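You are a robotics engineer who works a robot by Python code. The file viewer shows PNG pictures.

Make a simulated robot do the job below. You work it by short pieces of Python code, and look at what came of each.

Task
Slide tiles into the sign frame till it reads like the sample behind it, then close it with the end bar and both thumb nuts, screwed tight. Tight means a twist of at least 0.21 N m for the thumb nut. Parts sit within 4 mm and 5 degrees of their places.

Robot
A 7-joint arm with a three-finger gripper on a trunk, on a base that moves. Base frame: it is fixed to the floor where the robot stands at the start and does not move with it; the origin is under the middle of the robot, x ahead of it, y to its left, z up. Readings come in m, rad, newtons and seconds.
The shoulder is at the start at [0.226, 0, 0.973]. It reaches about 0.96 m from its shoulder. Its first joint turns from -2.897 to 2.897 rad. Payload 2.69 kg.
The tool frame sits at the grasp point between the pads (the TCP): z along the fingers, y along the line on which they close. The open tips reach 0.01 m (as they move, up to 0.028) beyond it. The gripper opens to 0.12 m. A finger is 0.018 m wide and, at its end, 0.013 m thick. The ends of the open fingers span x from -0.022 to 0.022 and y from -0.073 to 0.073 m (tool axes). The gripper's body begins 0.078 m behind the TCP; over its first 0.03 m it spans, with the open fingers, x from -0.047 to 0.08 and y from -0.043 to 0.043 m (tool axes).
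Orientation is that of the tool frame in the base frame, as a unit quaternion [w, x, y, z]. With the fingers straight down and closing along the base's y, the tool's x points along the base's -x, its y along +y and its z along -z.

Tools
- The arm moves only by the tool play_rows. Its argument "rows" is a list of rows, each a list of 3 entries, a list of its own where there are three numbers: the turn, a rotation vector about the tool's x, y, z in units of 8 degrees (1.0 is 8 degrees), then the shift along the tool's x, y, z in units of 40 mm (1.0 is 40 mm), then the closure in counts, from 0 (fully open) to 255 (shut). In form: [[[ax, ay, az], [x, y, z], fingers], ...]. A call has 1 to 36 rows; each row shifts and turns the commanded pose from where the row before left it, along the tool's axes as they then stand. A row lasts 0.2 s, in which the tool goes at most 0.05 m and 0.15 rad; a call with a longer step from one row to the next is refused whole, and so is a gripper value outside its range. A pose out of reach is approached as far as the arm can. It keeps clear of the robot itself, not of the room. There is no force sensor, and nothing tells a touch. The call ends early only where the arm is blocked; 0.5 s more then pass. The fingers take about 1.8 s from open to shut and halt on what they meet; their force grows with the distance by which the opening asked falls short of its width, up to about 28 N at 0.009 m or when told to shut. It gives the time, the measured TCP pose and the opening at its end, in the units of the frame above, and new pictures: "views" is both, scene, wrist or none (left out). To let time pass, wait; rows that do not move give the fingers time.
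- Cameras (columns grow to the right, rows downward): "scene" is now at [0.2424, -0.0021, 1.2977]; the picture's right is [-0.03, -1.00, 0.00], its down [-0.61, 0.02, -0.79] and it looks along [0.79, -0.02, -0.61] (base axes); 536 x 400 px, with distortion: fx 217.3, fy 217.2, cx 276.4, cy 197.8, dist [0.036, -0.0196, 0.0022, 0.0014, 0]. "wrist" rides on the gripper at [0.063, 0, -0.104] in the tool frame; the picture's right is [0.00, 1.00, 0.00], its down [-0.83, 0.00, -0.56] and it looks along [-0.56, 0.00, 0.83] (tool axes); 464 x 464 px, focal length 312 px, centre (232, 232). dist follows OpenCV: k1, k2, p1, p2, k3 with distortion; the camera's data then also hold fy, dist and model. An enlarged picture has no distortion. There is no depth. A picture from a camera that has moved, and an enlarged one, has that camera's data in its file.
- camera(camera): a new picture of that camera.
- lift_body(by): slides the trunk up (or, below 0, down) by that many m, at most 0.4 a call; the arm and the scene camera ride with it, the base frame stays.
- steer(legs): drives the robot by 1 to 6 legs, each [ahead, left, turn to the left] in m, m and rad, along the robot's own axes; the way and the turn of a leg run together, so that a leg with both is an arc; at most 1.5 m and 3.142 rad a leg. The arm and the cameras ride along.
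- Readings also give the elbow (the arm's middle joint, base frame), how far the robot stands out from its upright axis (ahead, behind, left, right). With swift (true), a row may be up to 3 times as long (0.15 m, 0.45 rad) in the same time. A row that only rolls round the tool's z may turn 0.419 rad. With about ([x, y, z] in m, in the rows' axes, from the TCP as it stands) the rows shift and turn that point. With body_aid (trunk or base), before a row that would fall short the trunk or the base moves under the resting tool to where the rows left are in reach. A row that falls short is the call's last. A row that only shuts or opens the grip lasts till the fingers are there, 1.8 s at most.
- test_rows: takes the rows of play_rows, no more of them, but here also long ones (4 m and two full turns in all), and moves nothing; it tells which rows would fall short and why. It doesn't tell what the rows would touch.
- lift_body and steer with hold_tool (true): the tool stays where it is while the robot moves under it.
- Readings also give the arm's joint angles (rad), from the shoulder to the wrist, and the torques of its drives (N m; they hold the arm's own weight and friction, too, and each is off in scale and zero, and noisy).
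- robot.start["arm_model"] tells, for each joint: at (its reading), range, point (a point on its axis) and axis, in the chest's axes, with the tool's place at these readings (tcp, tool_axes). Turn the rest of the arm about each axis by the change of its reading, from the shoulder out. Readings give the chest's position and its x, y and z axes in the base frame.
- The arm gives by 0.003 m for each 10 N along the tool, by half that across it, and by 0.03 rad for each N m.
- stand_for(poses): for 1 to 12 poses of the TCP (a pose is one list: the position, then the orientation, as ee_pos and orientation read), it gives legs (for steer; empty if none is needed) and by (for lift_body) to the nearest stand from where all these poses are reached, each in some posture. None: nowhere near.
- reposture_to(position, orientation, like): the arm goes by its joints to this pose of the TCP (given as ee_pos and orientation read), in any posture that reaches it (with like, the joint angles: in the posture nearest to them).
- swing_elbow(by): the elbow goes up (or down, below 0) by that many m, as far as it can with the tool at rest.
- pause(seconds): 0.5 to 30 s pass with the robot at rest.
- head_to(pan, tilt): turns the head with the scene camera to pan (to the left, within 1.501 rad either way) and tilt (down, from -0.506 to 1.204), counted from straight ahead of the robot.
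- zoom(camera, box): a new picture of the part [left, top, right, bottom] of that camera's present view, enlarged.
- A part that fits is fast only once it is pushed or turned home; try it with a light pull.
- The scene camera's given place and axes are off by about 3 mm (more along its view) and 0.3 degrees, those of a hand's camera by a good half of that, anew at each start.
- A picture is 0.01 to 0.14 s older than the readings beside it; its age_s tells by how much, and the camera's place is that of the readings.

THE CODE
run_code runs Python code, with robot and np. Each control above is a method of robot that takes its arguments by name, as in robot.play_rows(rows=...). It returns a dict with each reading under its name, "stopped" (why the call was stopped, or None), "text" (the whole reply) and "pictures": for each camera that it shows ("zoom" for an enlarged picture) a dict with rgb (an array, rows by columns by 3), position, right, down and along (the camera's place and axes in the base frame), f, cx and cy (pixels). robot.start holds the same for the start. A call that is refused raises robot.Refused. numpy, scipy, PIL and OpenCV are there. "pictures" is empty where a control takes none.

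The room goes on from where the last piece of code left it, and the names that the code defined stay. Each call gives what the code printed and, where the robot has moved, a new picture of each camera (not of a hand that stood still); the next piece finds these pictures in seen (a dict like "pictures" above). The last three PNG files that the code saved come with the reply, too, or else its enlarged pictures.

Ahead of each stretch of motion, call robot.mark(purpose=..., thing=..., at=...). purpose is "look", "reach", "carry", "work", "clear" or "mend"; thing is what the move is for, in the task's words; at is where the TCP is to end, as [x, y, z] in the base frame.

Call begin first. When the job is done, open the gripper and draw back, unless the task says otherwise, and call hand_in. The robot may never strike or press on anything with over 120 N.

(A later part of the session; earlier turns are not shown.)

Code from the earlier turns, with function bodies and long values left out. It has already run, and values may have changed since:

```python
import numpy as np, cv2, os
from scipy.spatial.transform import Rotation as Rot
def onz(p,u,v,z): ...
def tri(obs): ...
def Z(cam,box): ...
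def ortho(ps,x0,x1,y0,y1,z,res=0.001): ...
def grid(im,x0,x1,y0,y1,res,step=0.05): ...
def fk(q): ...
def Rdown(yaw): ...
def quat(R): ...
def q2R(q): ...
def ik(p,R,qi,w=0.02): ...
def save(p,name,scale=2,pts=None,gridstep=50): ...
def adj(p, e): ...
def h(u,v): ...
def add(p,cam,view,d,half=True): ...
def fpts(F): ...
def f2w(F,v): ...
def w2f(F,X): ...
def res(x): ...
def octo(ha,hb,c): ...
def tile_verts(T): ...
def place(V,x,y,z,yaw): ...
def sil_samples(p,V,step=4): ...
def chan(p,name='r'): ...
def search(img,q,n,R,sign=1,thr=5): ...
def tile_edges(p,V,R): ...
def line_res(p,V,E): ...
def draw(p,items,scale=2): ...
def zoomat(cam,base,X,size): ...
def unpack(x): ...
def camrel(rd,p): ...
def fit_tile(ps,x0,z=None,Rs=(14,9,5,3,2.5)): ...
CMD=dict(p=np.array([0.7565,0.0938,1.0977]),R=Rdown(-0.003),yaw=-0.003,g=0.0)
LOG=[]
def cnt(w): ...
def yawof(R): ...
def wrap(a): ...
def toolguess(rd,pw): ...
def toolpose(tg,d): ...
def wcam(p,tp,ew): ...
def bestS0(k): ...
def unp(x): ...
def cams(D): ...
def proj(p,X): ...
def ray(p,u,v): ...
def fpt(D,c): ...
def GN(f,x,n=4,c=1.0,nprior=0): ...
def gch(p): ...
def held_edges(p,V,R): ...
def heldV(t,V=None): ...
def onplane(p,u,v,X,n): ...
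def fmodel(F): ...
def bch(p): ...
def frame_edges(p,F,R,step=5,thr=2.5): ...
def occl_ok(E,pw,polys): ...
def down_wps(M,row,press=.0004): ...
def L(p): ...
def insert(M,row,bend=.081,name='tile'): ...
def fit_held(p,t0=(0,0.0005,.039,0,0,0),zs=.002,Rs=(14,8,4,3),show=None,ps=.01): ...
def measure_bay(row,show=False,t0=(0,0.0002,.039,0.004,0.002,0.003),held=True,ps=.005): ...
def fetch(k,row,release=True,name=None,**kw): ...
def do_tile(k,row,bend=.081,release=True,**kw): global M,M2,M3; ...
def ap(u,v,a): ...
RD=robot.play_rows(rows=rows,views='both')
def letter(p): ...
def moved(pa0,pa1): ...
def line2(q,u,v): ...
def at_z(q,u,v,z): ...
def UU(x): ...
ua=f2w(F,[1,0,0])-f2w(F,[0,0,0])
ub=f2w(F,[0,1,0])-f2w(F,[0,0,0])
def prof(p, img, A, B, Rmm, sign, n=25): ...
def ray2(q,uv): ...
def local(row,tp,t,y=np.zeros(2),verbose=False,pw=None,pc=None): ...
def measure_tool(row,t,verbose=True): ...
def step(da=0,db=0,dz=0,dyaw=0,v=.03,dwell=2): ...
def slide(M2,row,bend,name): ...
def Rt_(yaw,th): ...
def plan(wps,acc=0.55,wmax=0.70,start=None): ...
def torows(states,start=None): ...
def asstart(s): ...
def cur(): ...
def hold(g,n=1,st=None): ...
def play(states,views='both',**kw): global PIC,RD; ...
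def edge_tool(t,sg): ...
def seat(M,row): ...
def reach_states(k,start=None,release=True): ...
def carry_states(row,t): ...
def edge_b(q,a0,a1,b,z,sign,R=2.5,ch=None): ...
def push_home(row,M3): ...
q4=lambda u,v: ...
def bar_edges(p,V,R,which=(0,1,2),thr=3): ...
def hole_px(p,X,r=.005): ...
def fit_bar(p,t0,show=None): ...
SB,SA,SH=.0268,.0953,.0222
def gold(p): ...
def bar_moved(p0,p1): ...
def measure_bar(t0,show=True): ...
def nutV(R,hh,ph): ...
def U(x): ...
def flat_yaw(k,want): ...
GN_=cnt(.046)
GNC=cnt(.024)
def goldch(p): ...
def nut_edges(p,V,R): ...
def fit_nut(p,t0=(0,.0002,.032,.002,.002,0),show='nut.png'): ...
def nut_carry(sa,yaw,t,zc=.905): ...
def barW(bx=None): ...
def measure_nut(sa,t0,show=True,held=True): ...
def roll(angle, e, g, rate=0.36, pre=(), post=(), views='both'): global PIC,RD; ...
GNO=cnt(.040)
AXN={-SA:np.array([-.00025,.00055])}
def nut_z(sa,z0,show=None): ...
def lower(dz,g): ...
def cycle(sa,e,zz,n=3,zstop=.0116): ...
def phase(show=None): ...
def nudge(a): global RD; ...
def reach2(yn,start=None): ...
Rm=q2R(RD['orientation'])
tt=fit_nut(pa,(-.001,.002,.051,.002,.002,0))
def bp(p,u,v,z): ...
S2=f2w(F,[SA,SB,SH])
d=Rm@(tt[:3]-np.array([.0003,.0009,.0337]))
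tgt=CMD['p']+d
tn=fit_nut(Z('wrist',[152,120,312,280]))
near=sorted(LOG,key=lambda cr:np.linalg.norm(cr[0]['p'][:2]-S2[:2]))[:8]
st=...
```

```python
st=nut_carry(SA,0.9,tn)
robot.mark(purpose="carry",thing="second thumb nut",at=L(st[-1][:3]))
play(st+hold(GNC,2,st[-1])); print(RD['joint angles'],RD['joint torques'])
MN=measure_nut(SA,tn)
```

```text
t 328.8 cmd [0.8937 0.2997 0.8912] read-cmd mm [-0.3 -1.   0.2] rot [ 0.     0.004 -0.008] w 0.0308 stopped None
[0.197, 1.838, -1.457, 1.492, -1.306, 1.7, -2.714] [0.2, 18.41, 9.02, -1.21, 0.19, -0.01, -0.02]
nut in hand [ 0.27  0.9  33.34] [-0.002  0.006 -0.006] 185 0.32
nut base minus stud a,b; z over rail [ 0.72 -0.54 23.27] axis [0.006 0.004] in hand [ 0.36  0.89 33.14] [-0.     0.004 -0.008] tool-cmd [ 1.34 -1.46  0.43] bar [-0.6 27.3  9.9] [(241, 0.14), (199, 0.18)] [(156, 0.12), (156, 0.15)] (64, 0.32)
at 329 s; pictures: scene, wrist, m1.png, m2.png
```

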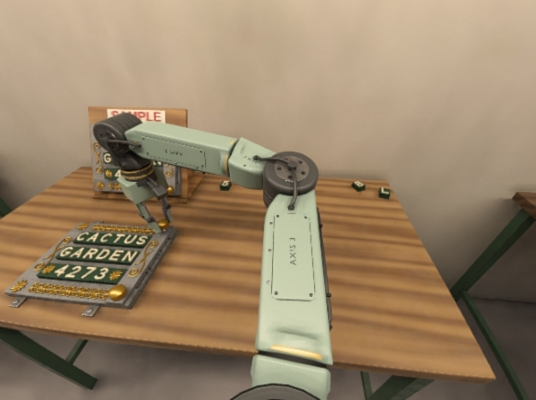

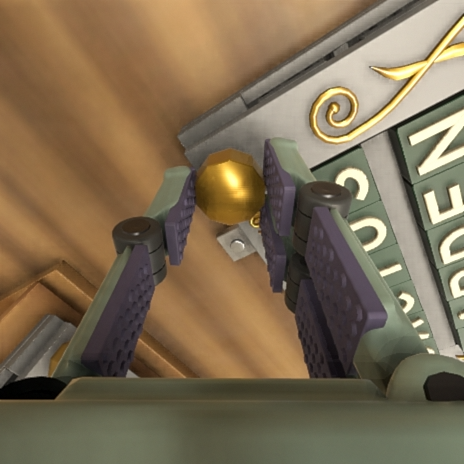

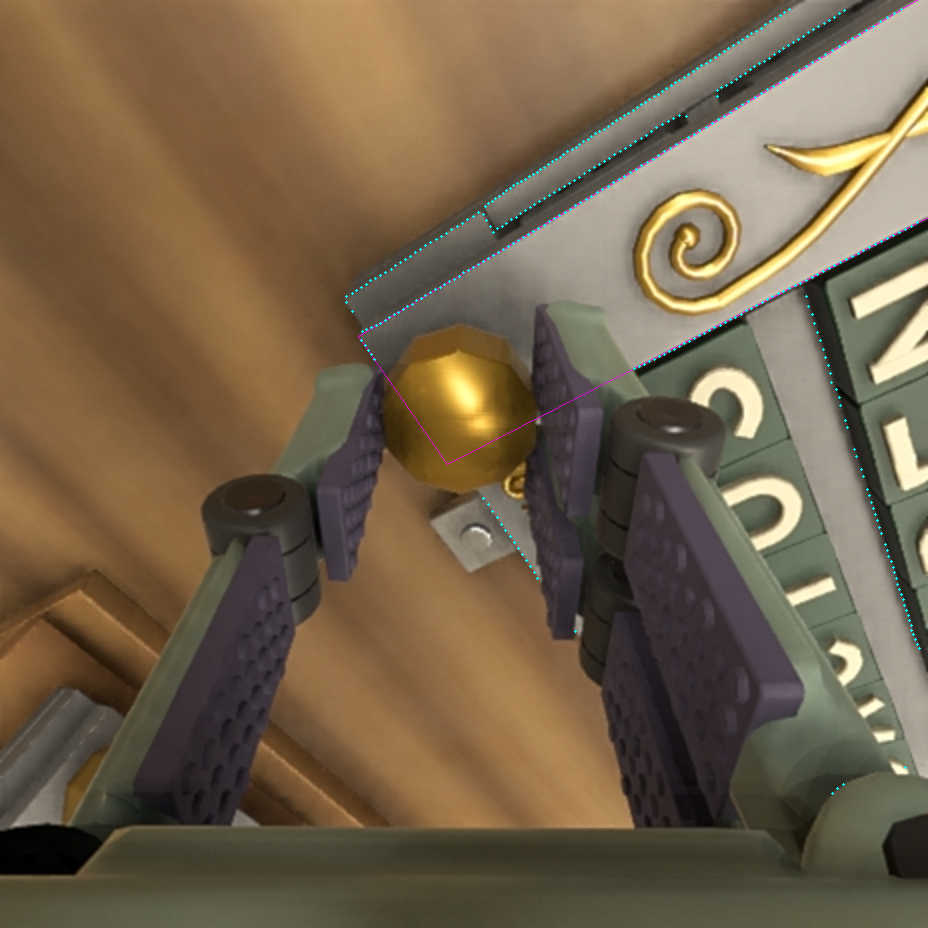

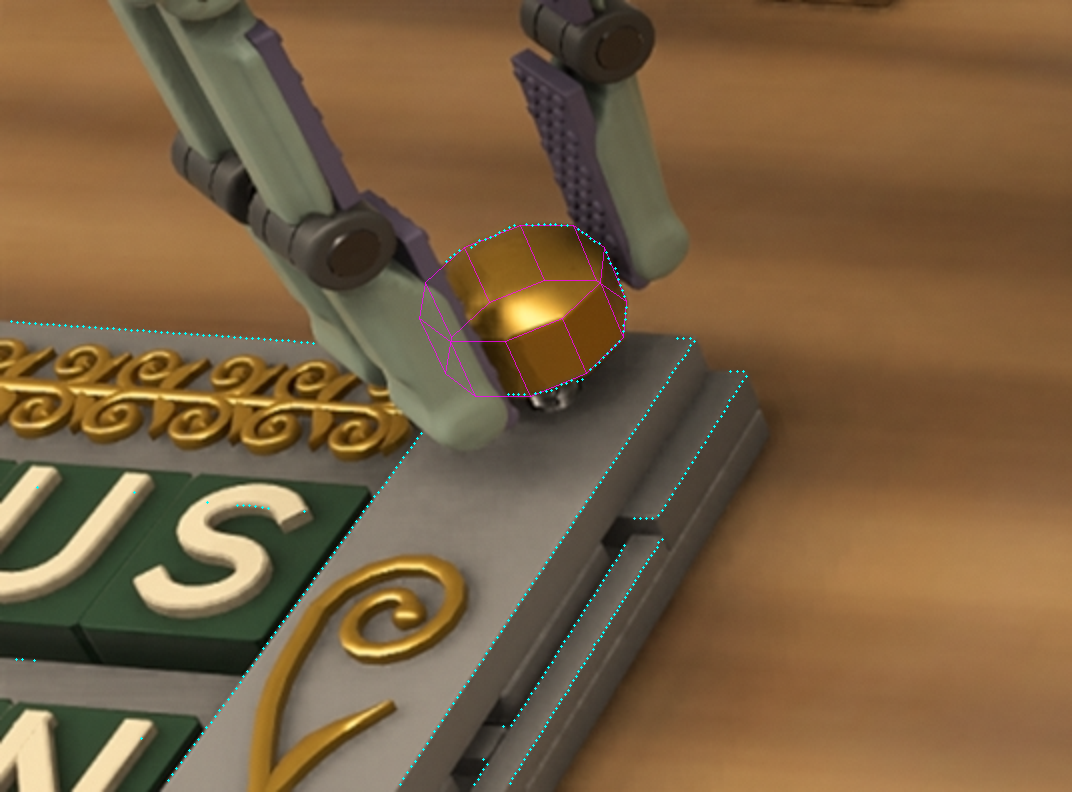

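```python
p1=CMD['p']+ua*(-.0009)+ub*(.00105)
p2=p1+[0,0,-.0045]
robot.mark(purpose="carry",thing="second thumb nut",at=L(p2))
s1=cur(); s1[:3]=p1
st=[s1]+plan([dict(p=p2,v=.012)],start=asstart(s1))
play(st+hold(GNC,2,st[-1])); print(RD['joint angles'],RD['joint torques'])
MN=measure_nut(SA,tn)
```

```text
t 329.9 cmd [0.893  0.3009 0.8867] read-cmd mm [ 0.9 -2.2  2.2] rot [ 0.003  0.004 -0.011] w 0.0308 stopped None
[0.199, 1.834, -1.461, 1.496, -1.309, 1.696, -2.709] [0.61, 17.58, 8.83, -1.28, 0.13, 0.08, -0.07]
nut in hand [ 0.22  0.86 33.46] [-0.     0.006 -0.   ] 189 0.33
nut base minus stud a,b; z over rail [ 0.57 -0.36 20.59] axis [0.005 0.005] in hand [ 0.31  0.86 33.23] [ 0.001  0.004 -0.001] tool-cmd [ 2.05 -2.35  2.33] bar [-0.6 27.4  9.9] [(244, 0.11), (204, 0.16)] [(154, 0.13), (154, 0.14)] (63, 0.47)
at 330 s; pictures: scene, wrist, m1.png, m2.png
```

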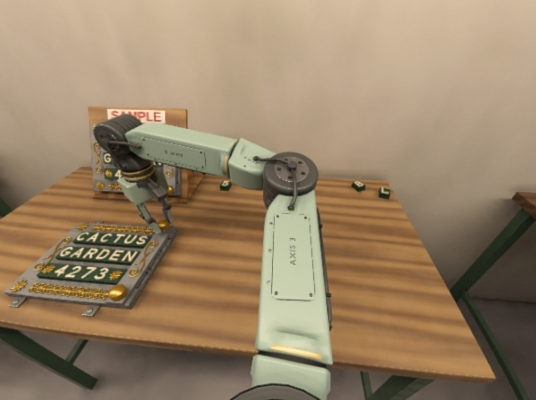

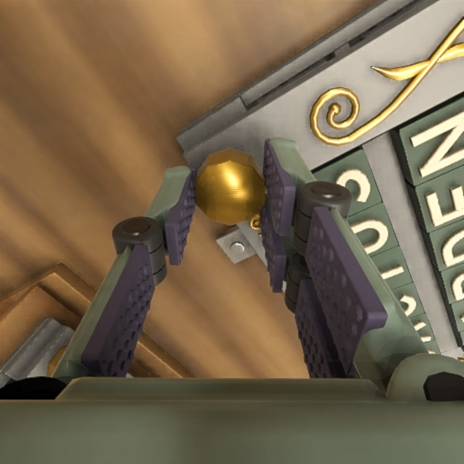

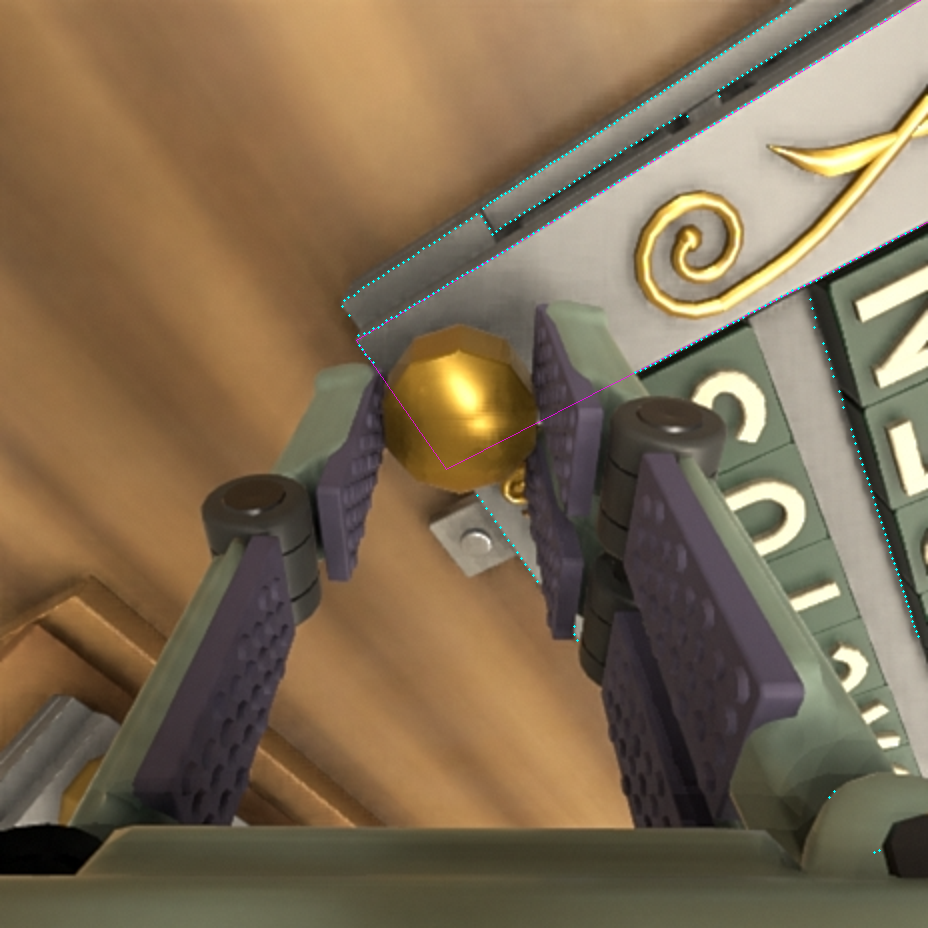

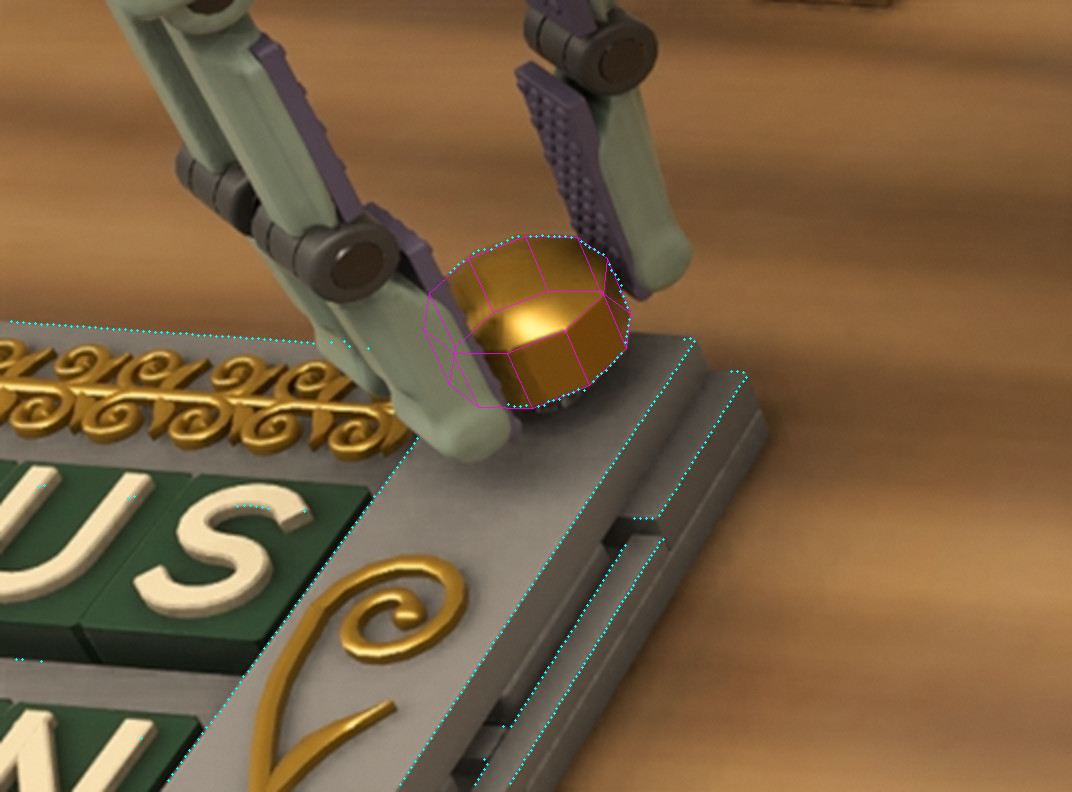

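```python
p2=CMD['p']+ua*(-.0006)+ub*(.0007)+[0,0,-.0066]
robot.mark(purpose="carry",thing="second thumb nut",at=L(p2))
st=plan([dict(p=p2,v=.012)])
play(st+hold(GNC,2,st[-1])); print(RD['joint angles'],RD['joint torques'])
MN=measure_nut(SA,tn)
```

```text
t 331.0 cmd [0.8925 0.3017 0.8801] read-cmd mm [ 0.4 -2.5  4.9] rot [ 0.003  0.004 -0.011] w 0.0308 stopped None
[0.197, 1.827, -1.466, 1.499, -1.314, 1.689, -2.707] [1.29, 17.53, 8.3, -1.35, -0.5, -0.2, -0.09]
nut in hand [ 0.18  0.9  33.47] [-0.001  0.005 -0.012] 186 0.28
nut base minus stud a,b; z over rail [ 0.01  0.37 15.06] axis [0.003 0.002] in hand [ 0.26  0.88 33.3 ] [ 0.001  0.002 -0.011] tool-cmd [ 2.06 -2.42  3.48] bar [-0.6 27.3 10. ] [(240, 0.1), (197, 0.16)] [(147, 0.16), (151, 0.17)] (63, 0.56)
at 331 s; pictures: scene, wrist, m1.png, m2.png
```

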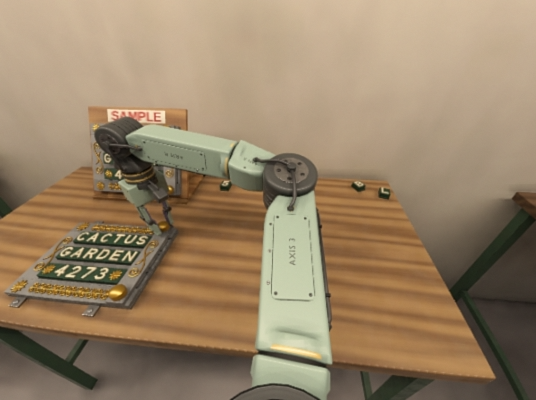

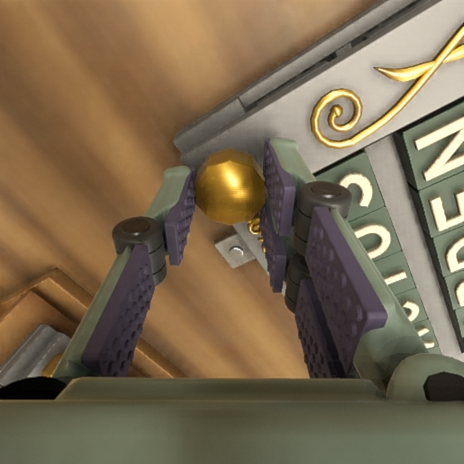

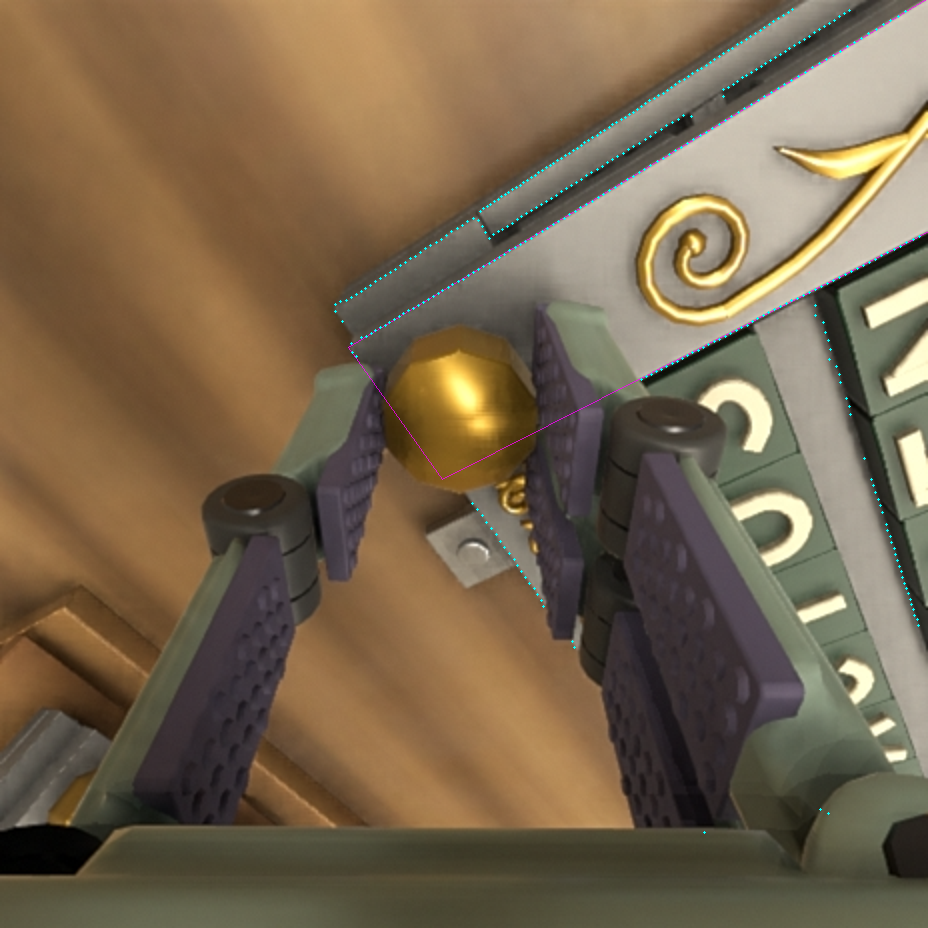

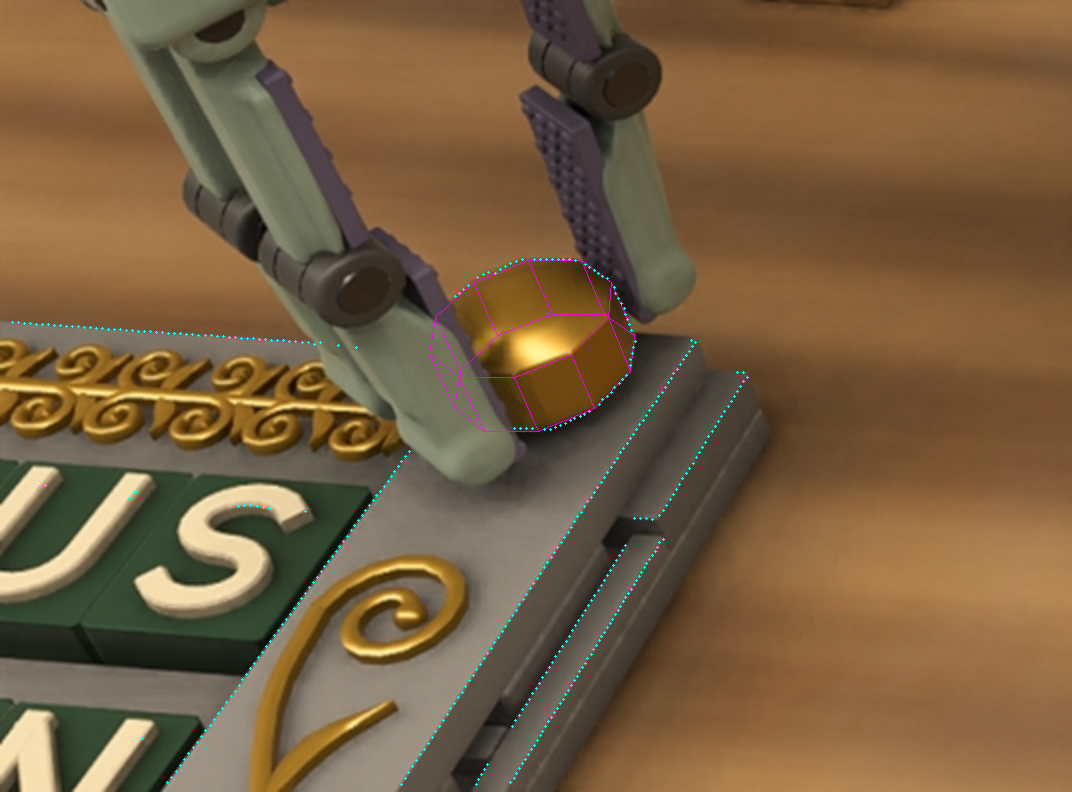

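```python
AXN[SA]=np.array([0.0,.0004]); en=np.array([.0004,.0009])
print(nut_z(SA,.0151))
robot.mark(purpose="work",thing="thumb nut on the far stud",at=L(CMD['p']))
roll(np.radians(324),en,GNC,rate=.38,post=[GNC,GNC])
MN=measure_nut(SA,tn)
```

```text
nut base z 15.24, phase to the hand 0.000 64 0.43
0.015237088818703197
t 334.7 read-cmd [ 1.8 -3.8  2.8] [ 0.     0.    -0.003] w 0.0308 j7 2.882 torques [-0.14, 18.15, 9.1, -3.16, 0.22, 0.02, -0.02] None
nut in hand [ 0.17  0.95 33.36] [-0.004  0.004 -0.008] 187 0.29
nut base minus stud a,b; z over rail [-0.18  0.45 13.94] axis [0.001 0.006] in hand [ 0.34  0.93 33.04] [-0.003  0.003 -0.008] tool-cmd [ 1.84 -2.19  2.11] bar [-0.7 27.3 10. ] [(303, 0.18), (193, 0.16)] [(126, 0.14), (130, 0.2)] (31, 0.35)
at 335 s; pictures: scene, wrist, m1.png, m2.png
```

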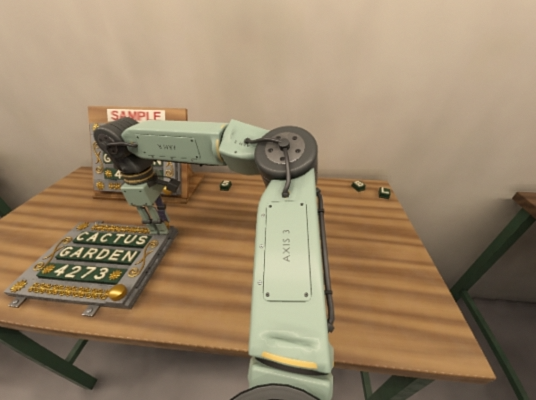

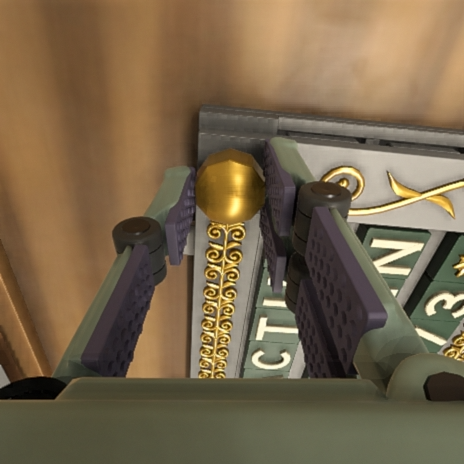

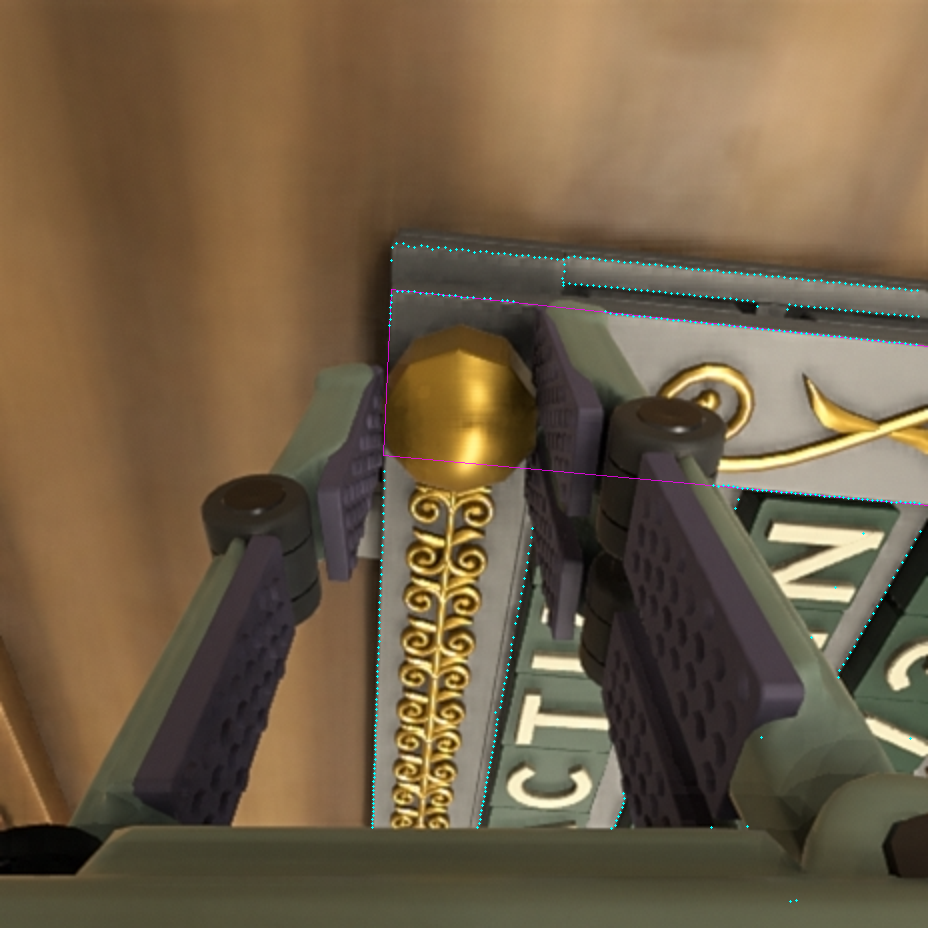

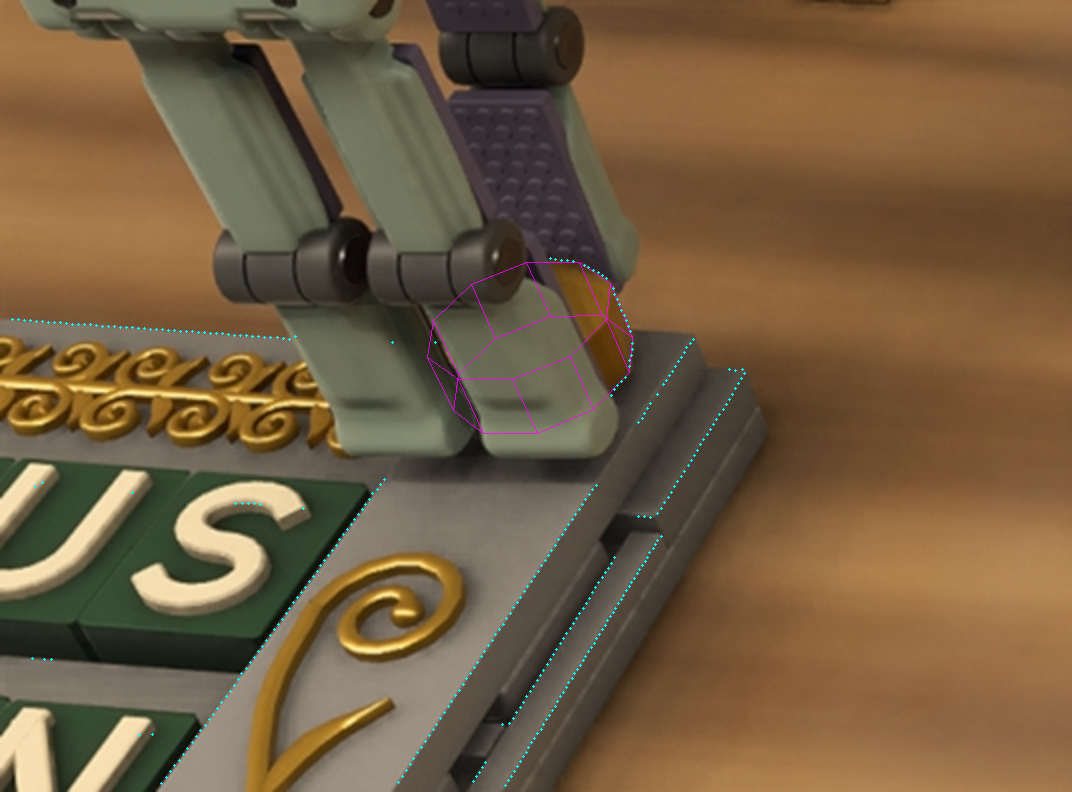

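```python
robot.mark(purpose="work",thing="thumb nut on the far stud",at=L(CMD['p']+[0,0,-.0033]))
zz,nearbar=cycle(SA,en,.0141,n=3,zstop=.0115)
print(zz,nearbar)
MN=measure_nut(SA,tn)
```

```text
t 335.5 cmd [0.8924 0.3023 0.879 ] read-cmd mm [ 0.5 -3.1  3.1] rot [ 0.     0.    -0.006] w 0.0401 stopped None
t 340.1 read-cmd [ 0.9 -3.6  2.7] [ 0.003 -0.001 -0.007] w 0.0308 j7 -2.69 torques [1.03, 18.25, 9.04, -0.56, -0.13, -0.05, -0.1] None
   nut base z 14.09, phase to the hand 0.002 65 0.39
t 343.7 read-cmd [ 0.5 -3.9  1.9] [ 0.002  0.004 -0.011] w 0.0308 j7 2.906 torques [0.96, 19.28, 9.48, -3.48, -0.43, -0.98, -0.05] None
t 344.4 cmd [0.8924 0.3023 0.8779] read-cmd mm [ 2.5 -1.9  3.5] rot [ 0.003  0.003 -0.006] w 0.04 stopped None
t 349.0 read-cmd [ 0.8 -2.1  2.6] [ 0.002  0.001 -0.004] w 0.0308 j7 -2.688 torques [0.8, 18.34, 9.03, -0.23, 0.11, -0.05, -0.09] None
   nut base z 13.03, phase to the hand -0.001 64 0.36
t 353.1 read-cmd [ 0.6 -3.1  2.6] [ 0.001  0.001 -0.008] w 0.0308 j7 2.896 torques [0.5, 19.61, 10.36, -2.9, 0.07, -0.21, -0.14] None
t 354.6 cmd [0.8924 0.3023 0.8768] read-cmd mm [ 0.7 -3.1  3.6] rot [ 0.001  0.001 -0.008] w 0.0402 stopped None
t 359.1 read-cmd [-0.1 -0.8  4.4] [ 0.001  0.003 -0.008] w 0.0312 j7 -2.691 torques [1.2, 17.88, 8.87, -0.23, 0.16, 0.78, -0.1] None
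   nut base z 11.90, phase to the hand 0.010 65 0.25
t 363.3 read-cmd [ 0.3 -2.7  1.9] [ 0.003  0.003 -0.008] w 0.0312 j7 2.911 torques [0.56, 20.12, 10.7, -2.35, 0.15, -0.22, -0.12] None
0.010796754630135253 False
nut in hand [ 0.93  0.84 32.51] [-0.002  0.007 -0.017] 200 0.22
nut base minus stud a,b; z over rail [-0.1   0.39 10.59] axis [0.    0.008] in hand [ 1.06  0.83 32.28] [-0.     0.007 -0.016] tool-cmd [ 1.85 -1.6   1.29] bar [-0.7 27.3 10. ] [(316, 0.2), (193, 0.18)] [(127, 0.15), (127, 0.17)] (32, 0.23)
at 363 s; pictures: scene, wrist, m1.png, m2.png
```

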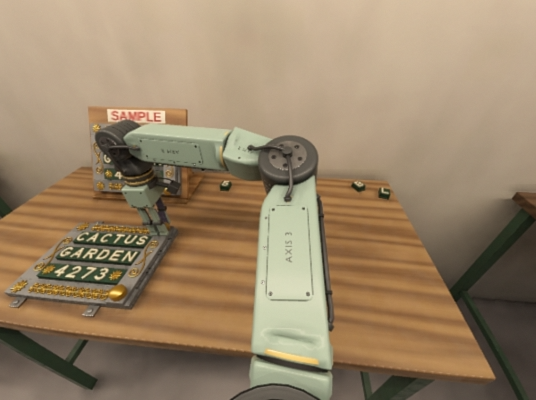

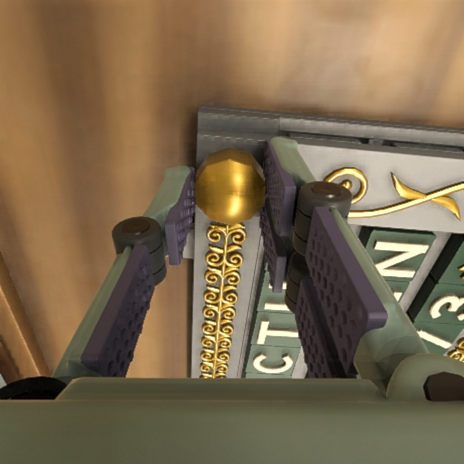

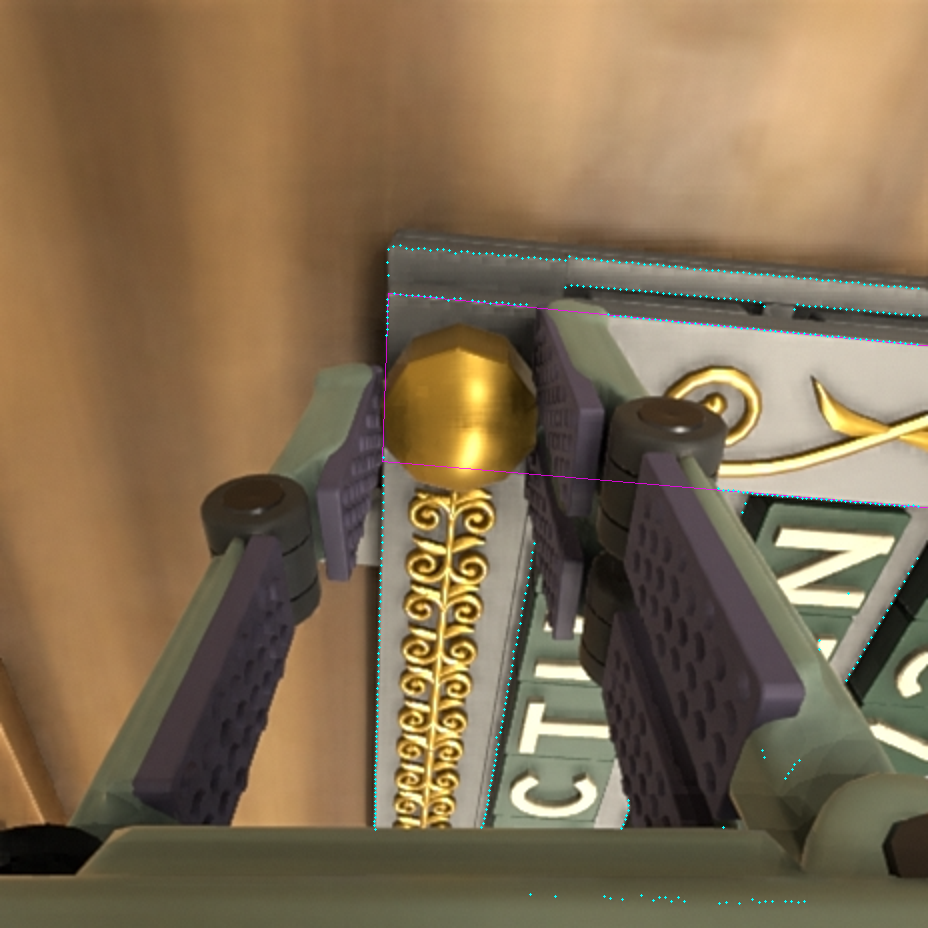

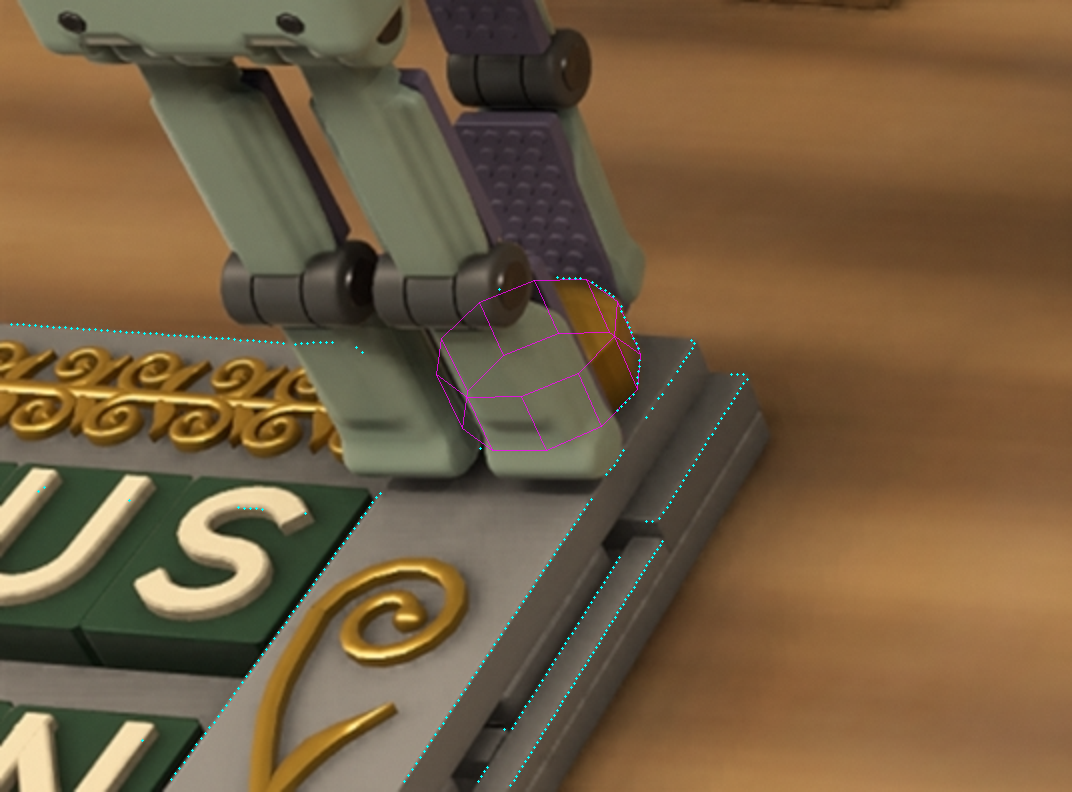

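```python
T7=-0.08
robot.mark(purpose="work",thing="thumb nut on the far stud",at=L(CMD['p']))
roll(-np.radians(234),en,GNO,rate=.41,pre=[GNO],post=[GNO,255,255],views='none')
phase()
en=np.array([.0002,.0004])
roll(np.radians(120),en,255,rate=.36,post=[255])
phase()
```

```text
t 367.8 read-cmd [ 0.9 -2.3  3.5] [-0.002  0.001 -0.006] w 0.0305 j7 -1.121 torques [1.27, 16.91, 8.3, 0.0, 0.25, 0.63, -0.08] None
   in hand [-0.1  0.2 34.8] lag -17.2 deg, nut angle (mod 36) 19.7, torque over baseline 0.00 163
t 369.6 read-cmd [ 0.8 -3.   3. ] [ 0.    -0.002 -0.01 ] w 0.0305 j7 0.949 torques [0.6, 17.94, 8.81, -1.17, 0.09, -0.12, -0.07] None
   in hand [ 0.   0.2 34.5] lag -17.1 deg, nut angle (mod 36) 31.5, torque over baseline 0.01 146
at 370 s; pictures: scene, wrist, 874_zoom.png, 876_zoom.png
```

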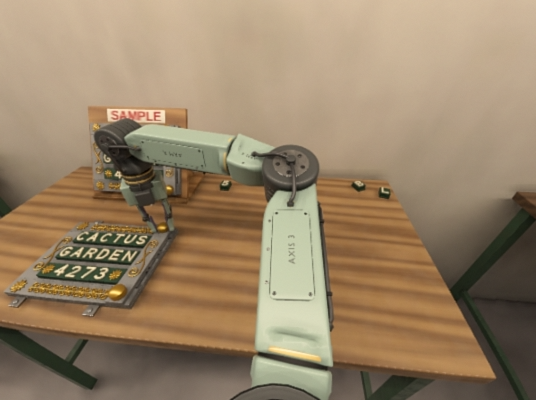

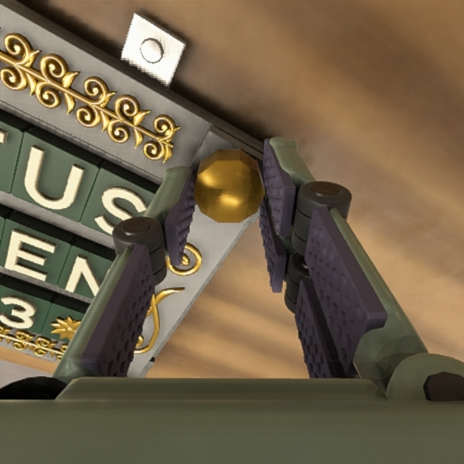

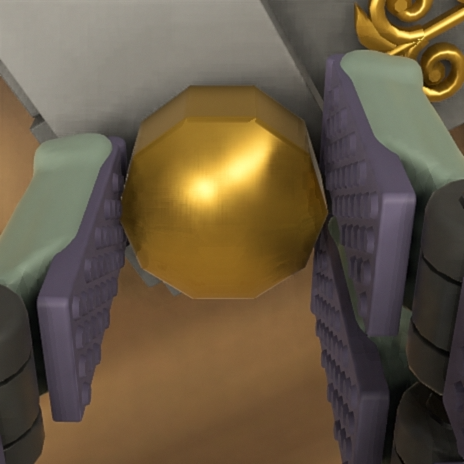

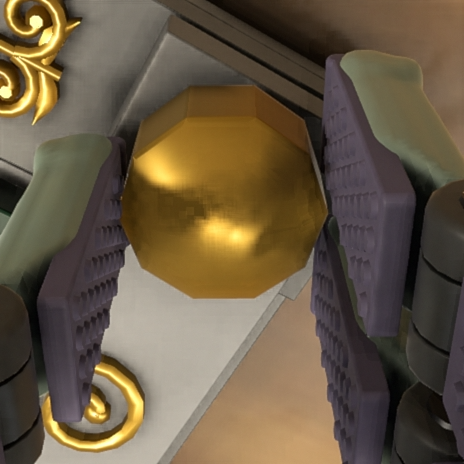

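```python
GF=255
tq=0
for i in range(14):
    nudge(.08 if tq<.10 else .035)
    tq=RD['joint torques'][6]-T7
    if tq>=.31 or RD['stopped'] or RD['joint angles'][6]>2.7: break
print(RD['joint torques'],((np.array(RD['ee_pos'])-CMD['p'])*1e3).round(1))
phase()
```

```text
370.2 step 0.08 j7 1.023 torque 0.03 0.0305
370.7 step 0.08 j7 1.105 torque 0.00 0.0305
371.2 step 0.08 j7 1.18 torque 0.02 0.0305
371.7 step 0.08 j7 1.258 torque -0.02 0.0305
372.2 step 0.08 j7 1.335 torque 0.06 0.0305
372.7 step 0.08 j7 1.41 torque 0.06 0.0305
373.2 step 0.08 j7 1.485 torque 0.14 0.0305
373.7 step 0.035 j7 1.518 torque 0.15 0.0305
374.1 step 0.035 j7 1.553 torque 0.13 0.0305
374.5 step 0.035 j7 1.587 torque 0.17 0.0305
374.9 step 0.035 j7 1.618 torque 0.21 0.0305
375.3 step 0.035 j7 1.649 torque 0.24 0.0307
375.7 step 0.035 j7 1.681 torque 0.36 0.0307
[0.98, 17.99, 8.41, -2.21, 0.22, -0.12, 0.28] [ 1.6 -3.8  4. ]
   in hand [-0.3  0.2 34.7] lag -16.6 deg, nut angle (mod 36) 3.2, torque over baseline 0.36 160
at 376 s; pictures: scene, wrist, 891_zoom.png
```

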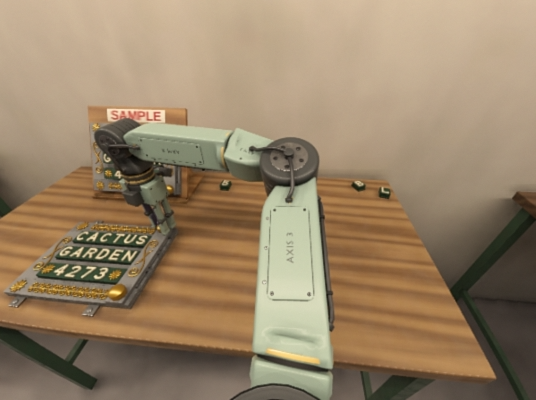

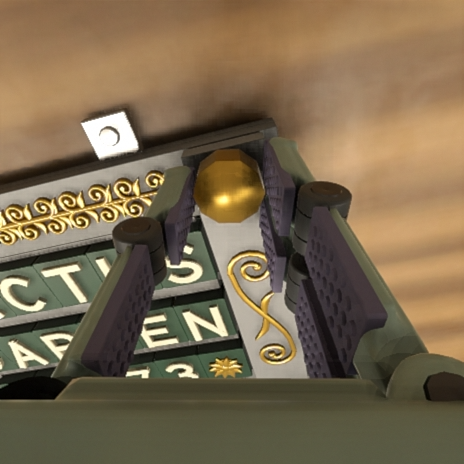

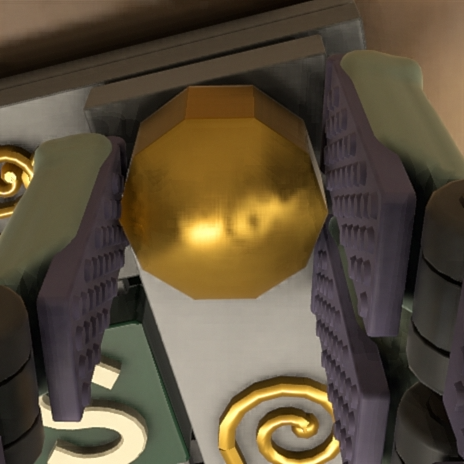

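```python
nudge(.035); print(RD['joint torques'],((np.array(RD['ee_pos'])-CMD['p'])*1e3).round(1))
phase()
```

```text
376.3 step 0.035 j7 1.73 torque 0.06 0.0307
[1.01, 17.1, 7.84, -1.85, -0.08, -0.07, -0.02] [ 1.3 -3.6  3.9]
   in hand [-0.2  0.2 34.6] lag -15.9 deg, nut angle (mod 36) 4.5, torque over baseline 0.06 157
at 376 s; pictures: scene, wrist, 894_zoom.png
```

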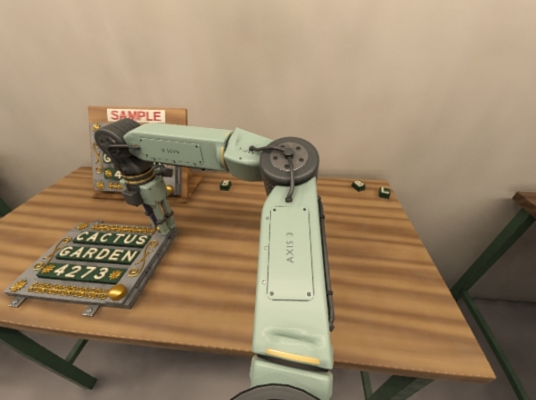

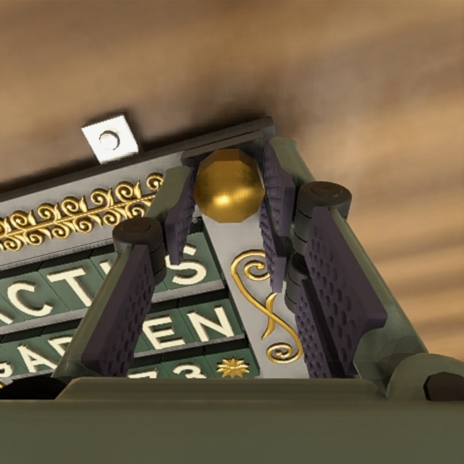

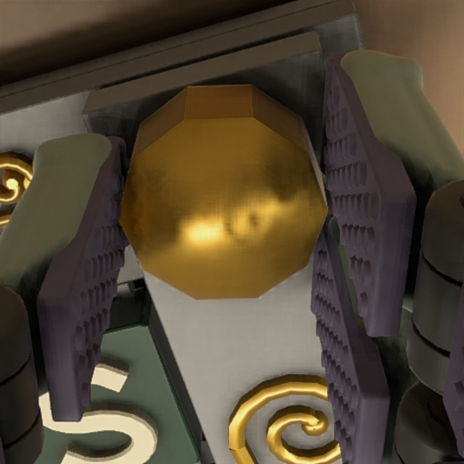

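```python
print(RD['text'])
for c,r in LOG[-16:]:
    er=Rot.from_matrix(q2R(r['orientation'])@c['R'].T).as_rotvec()
    print(r['time'],'cmd yaw %.3f'%c['yaw'],'err',er.round(4),r['joint angles'],r['joint torques'],r['gripper_width'],((np.array(r['ee_pos'])-c['p'])*1e3).round(1))
PIC={k:v for k,v in seen.items()}
RD=dict(RD); 
MN=measure_nut(SA,(0,.0002,.0345,0,.004,.3))
```

```text
time: 376.3
ee_pos: [0.8926, 0.2982, 0.8807]
orientation: [-0.001, 0.977, -0.215, 0.001]
gripper_width: 0.0307
joint angles: [0.206, 1.943, -1.59, 1.511, -1.199, 1.573, 1.73]
joint torques: [1.01, 17.1, 7.84, -1.85, -0.08, -0.07, -0.02]
elbow: [0.7637, -0.04, 1.1071]
joints allow a turn about the tool's z of: [1.222, -4.712]
trunk travel left (down, up): [-0.55, 0.064]
robot x, y, heading: [0.2031, -0.0009, -0.007]
stands out: [0.773, 0.306, 0.354, 0.306]
chest position: [0.3279, -0.0023, 0.9711]
chest axes: [[1.0, -0.0068, 0.0002], [0.0068, 1.0, 0.0001], [-0.0002, -0.0001, 1.0]]
head pan, tilt: [-0.024, 0.658]
367.8 cmd yaw -0.671 err [-0.0019  0.0007 -0.0062] [0.19, 1.759, -1.398, 1.51, -1.389, 1.751, -1.121] [1.27, 16.91, 8.3, 0.0, 0.25, 0.63, -0.08] 0.0305 [ 0.9 -2.3  3.5]
369.6 cmd yaw -2.765 err [ 0.0004 -0.002  -0.0103] [0.204, 1.887, -1.532, 1.513, -1.258, 1.625, 0.949] [0.6, 17.94, 8.81, -1.17, 0.09, -0.12, -0.07] 0.0305 [ 0.8 -3.   3. ]
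370.2 cmd yaw -2.845 err [ 0.0006 -0.004  -0.0053] [0.204, 1.892, -1.538, 1.511, -1.253, 1.62, 1.023] [0.68, 17.76, 7.97, -2.24, -0.33, -0.35, -0.05] 0.0305 [ 0.8 -3.   3. ]
370.7 cmd yaw -2.925 err [ 0.0004 -0.004  -0.0101] [0.204, 1.899, -1.545, 1.511, -1.246, 1.613, 1.105] [0.85, 17.39, 8.13, -2.12, -0.33, -0.48, -0.08] 0.0305 [ 0.7 -3.1  3. ]
371.2 cmd yaw -3.005 err [-0.0019 -0.0021 -0.0103] [0.204, 1.906, -1.552, 1.511, -1.239, 1.607, 1.18] [1.09, 17.52, 8.0, -2.06, -0.37, -0.61, -0.06] 0.0305 [ 0.7 -3.1  3. ]
371.7 cmd yaw -3.085 err [ 0.0001 -0.002  -0.0064] [0.206, 1.911, -1.559, 1.511, -1.232, 1.6, 1.258] [1.41, 17.41, 7.95, -2.41, -0.48, -0.75, -0.1] 0.0305 [ 0.7 -3.1  3. ]
372.2 cmd yaw -3.165 err [ 0.002  -0.     -0.0064] [0.204, 1.918, -1.566, 1.511, -1.225, 1.595, 1.335] [0.61, 17.51, 8.37, -2.28, -0.6, -1.46, -0.02] 0.0305 [ 1.6 -3.9  4. ]
372.7 cmd yaw -3.245 err [ 0.002  -0.0001 -0.0065] [0.204, 1.923, -1.573, 1.511, -1.218, 1.588, 1.41] [0.27, 17.34, 8.27, -2.69, -0.37, -1.45, -0.02] 0.0305 [ 1.6 -3.8  4. ]
373.2 cmd yaw -3.325 err [ 0.0018 -0.0022 -0.0006] [0.206, 1.93, -1.58, 1.511, -1.211, 1.583, 1.485] [1.21, 17.54, 8.09, -2.15, -0.29, -0.72, 0.06] 0.0305 [ 1.6 -3.8  4. ]
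373.7 cmd yaw -3.360 err [ 0.0018 -0.0022  0.0021] [0.204, 1.923, -1.571, 1.511, -1.218, 1.59, 1.518] [-0.06, 17.02, 8.4, -2.36, 0.0, -0.83, 0.07] 0.0305 [ 1.6 -3.8  4. ]
374.1 cmd yaw -3.395 err [ 0.0017 -0.0022  0.0009] [0.206, 1.927, -1.574, 1.51, -1.215, 1.588, 1.553] [0.91, 17.19, 8.14, -2.28, -0.32, -0.96, 0.05] 0.0305 [ 1.5 -3.8  4. ]
374.5 cmd yaw -3.430 err [ 0.0017 -0.0023  0.0017] [0.206, 1.93, -1.576, 1.511, -1.211, 1.585, 1.587] [0.17, 17.15, 7.77, -2.08, 0.28, 0.1, 0.09] 0.0305 [ 1.5 -3.8  4. ]
374.9 cmd yaw -3.465 err [ 0.002  -0.0003  0.0042] [0.204, 1.932, -1.58, 1.51, -1.208, 1.583, 1.618] [1.3, 17.07, 7.77, -2.41, -0.2, -0.62, 0.13] 0.0305 [ 1.5 -3.8  4. ]
375.3 cmd yaw -3.500 err [0.0004 0.002  0.0069] [0.206, 1.936, -1.583, 1.51, -1.204, 1.58, 1.649] [0.89, 17.96, 8.26, -2.5, 0.12, -0.03, 0.16] 0.0307 [ 1.5 -3.8  4. ]
375.7 cmd yaw -3.535 err [0.0004 0.002  0.0094] [0.204, 1.939, -1.587, 1.51, -1.203, 1.578, 1.681] [0.98, 17.99, 8.41, -2.21, 0.22, -0.12, 0.28] 0.0307 [ 1.6 -3.8  4. ]
376.3 cmd yaw -3.570 err [ 0.0015 -0.0024 -0.0046] [0.206, 1.943, -1.59, 1.511, -1.199, 1.573, 1.73] [1.01, 17.1, 7.84, -1.85, -0.08, -0.07, -0.02] 0.0307 [ 1.3 -3.6  3.9]
nut in hand [-0.17  0.21 34.66] [0.005 0.005 0.277] 194 0.15
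nut base minus stud a,b; z over rail [-0.81 -0.16  9.51] axis [-0.015 -0.008] in hand [-0.08  0.18 34.49] [0.008 0.006 0.276] tool-cmd [ 1.3  -2.69  2.42] bar [-0.5 27.4  9.9] [(215, 0.17), (182, 0.14)] [(128, 0.19), (132, 0.13)] (27, 1.51)
at 376 s; pictures: m1.png, m2.png
```

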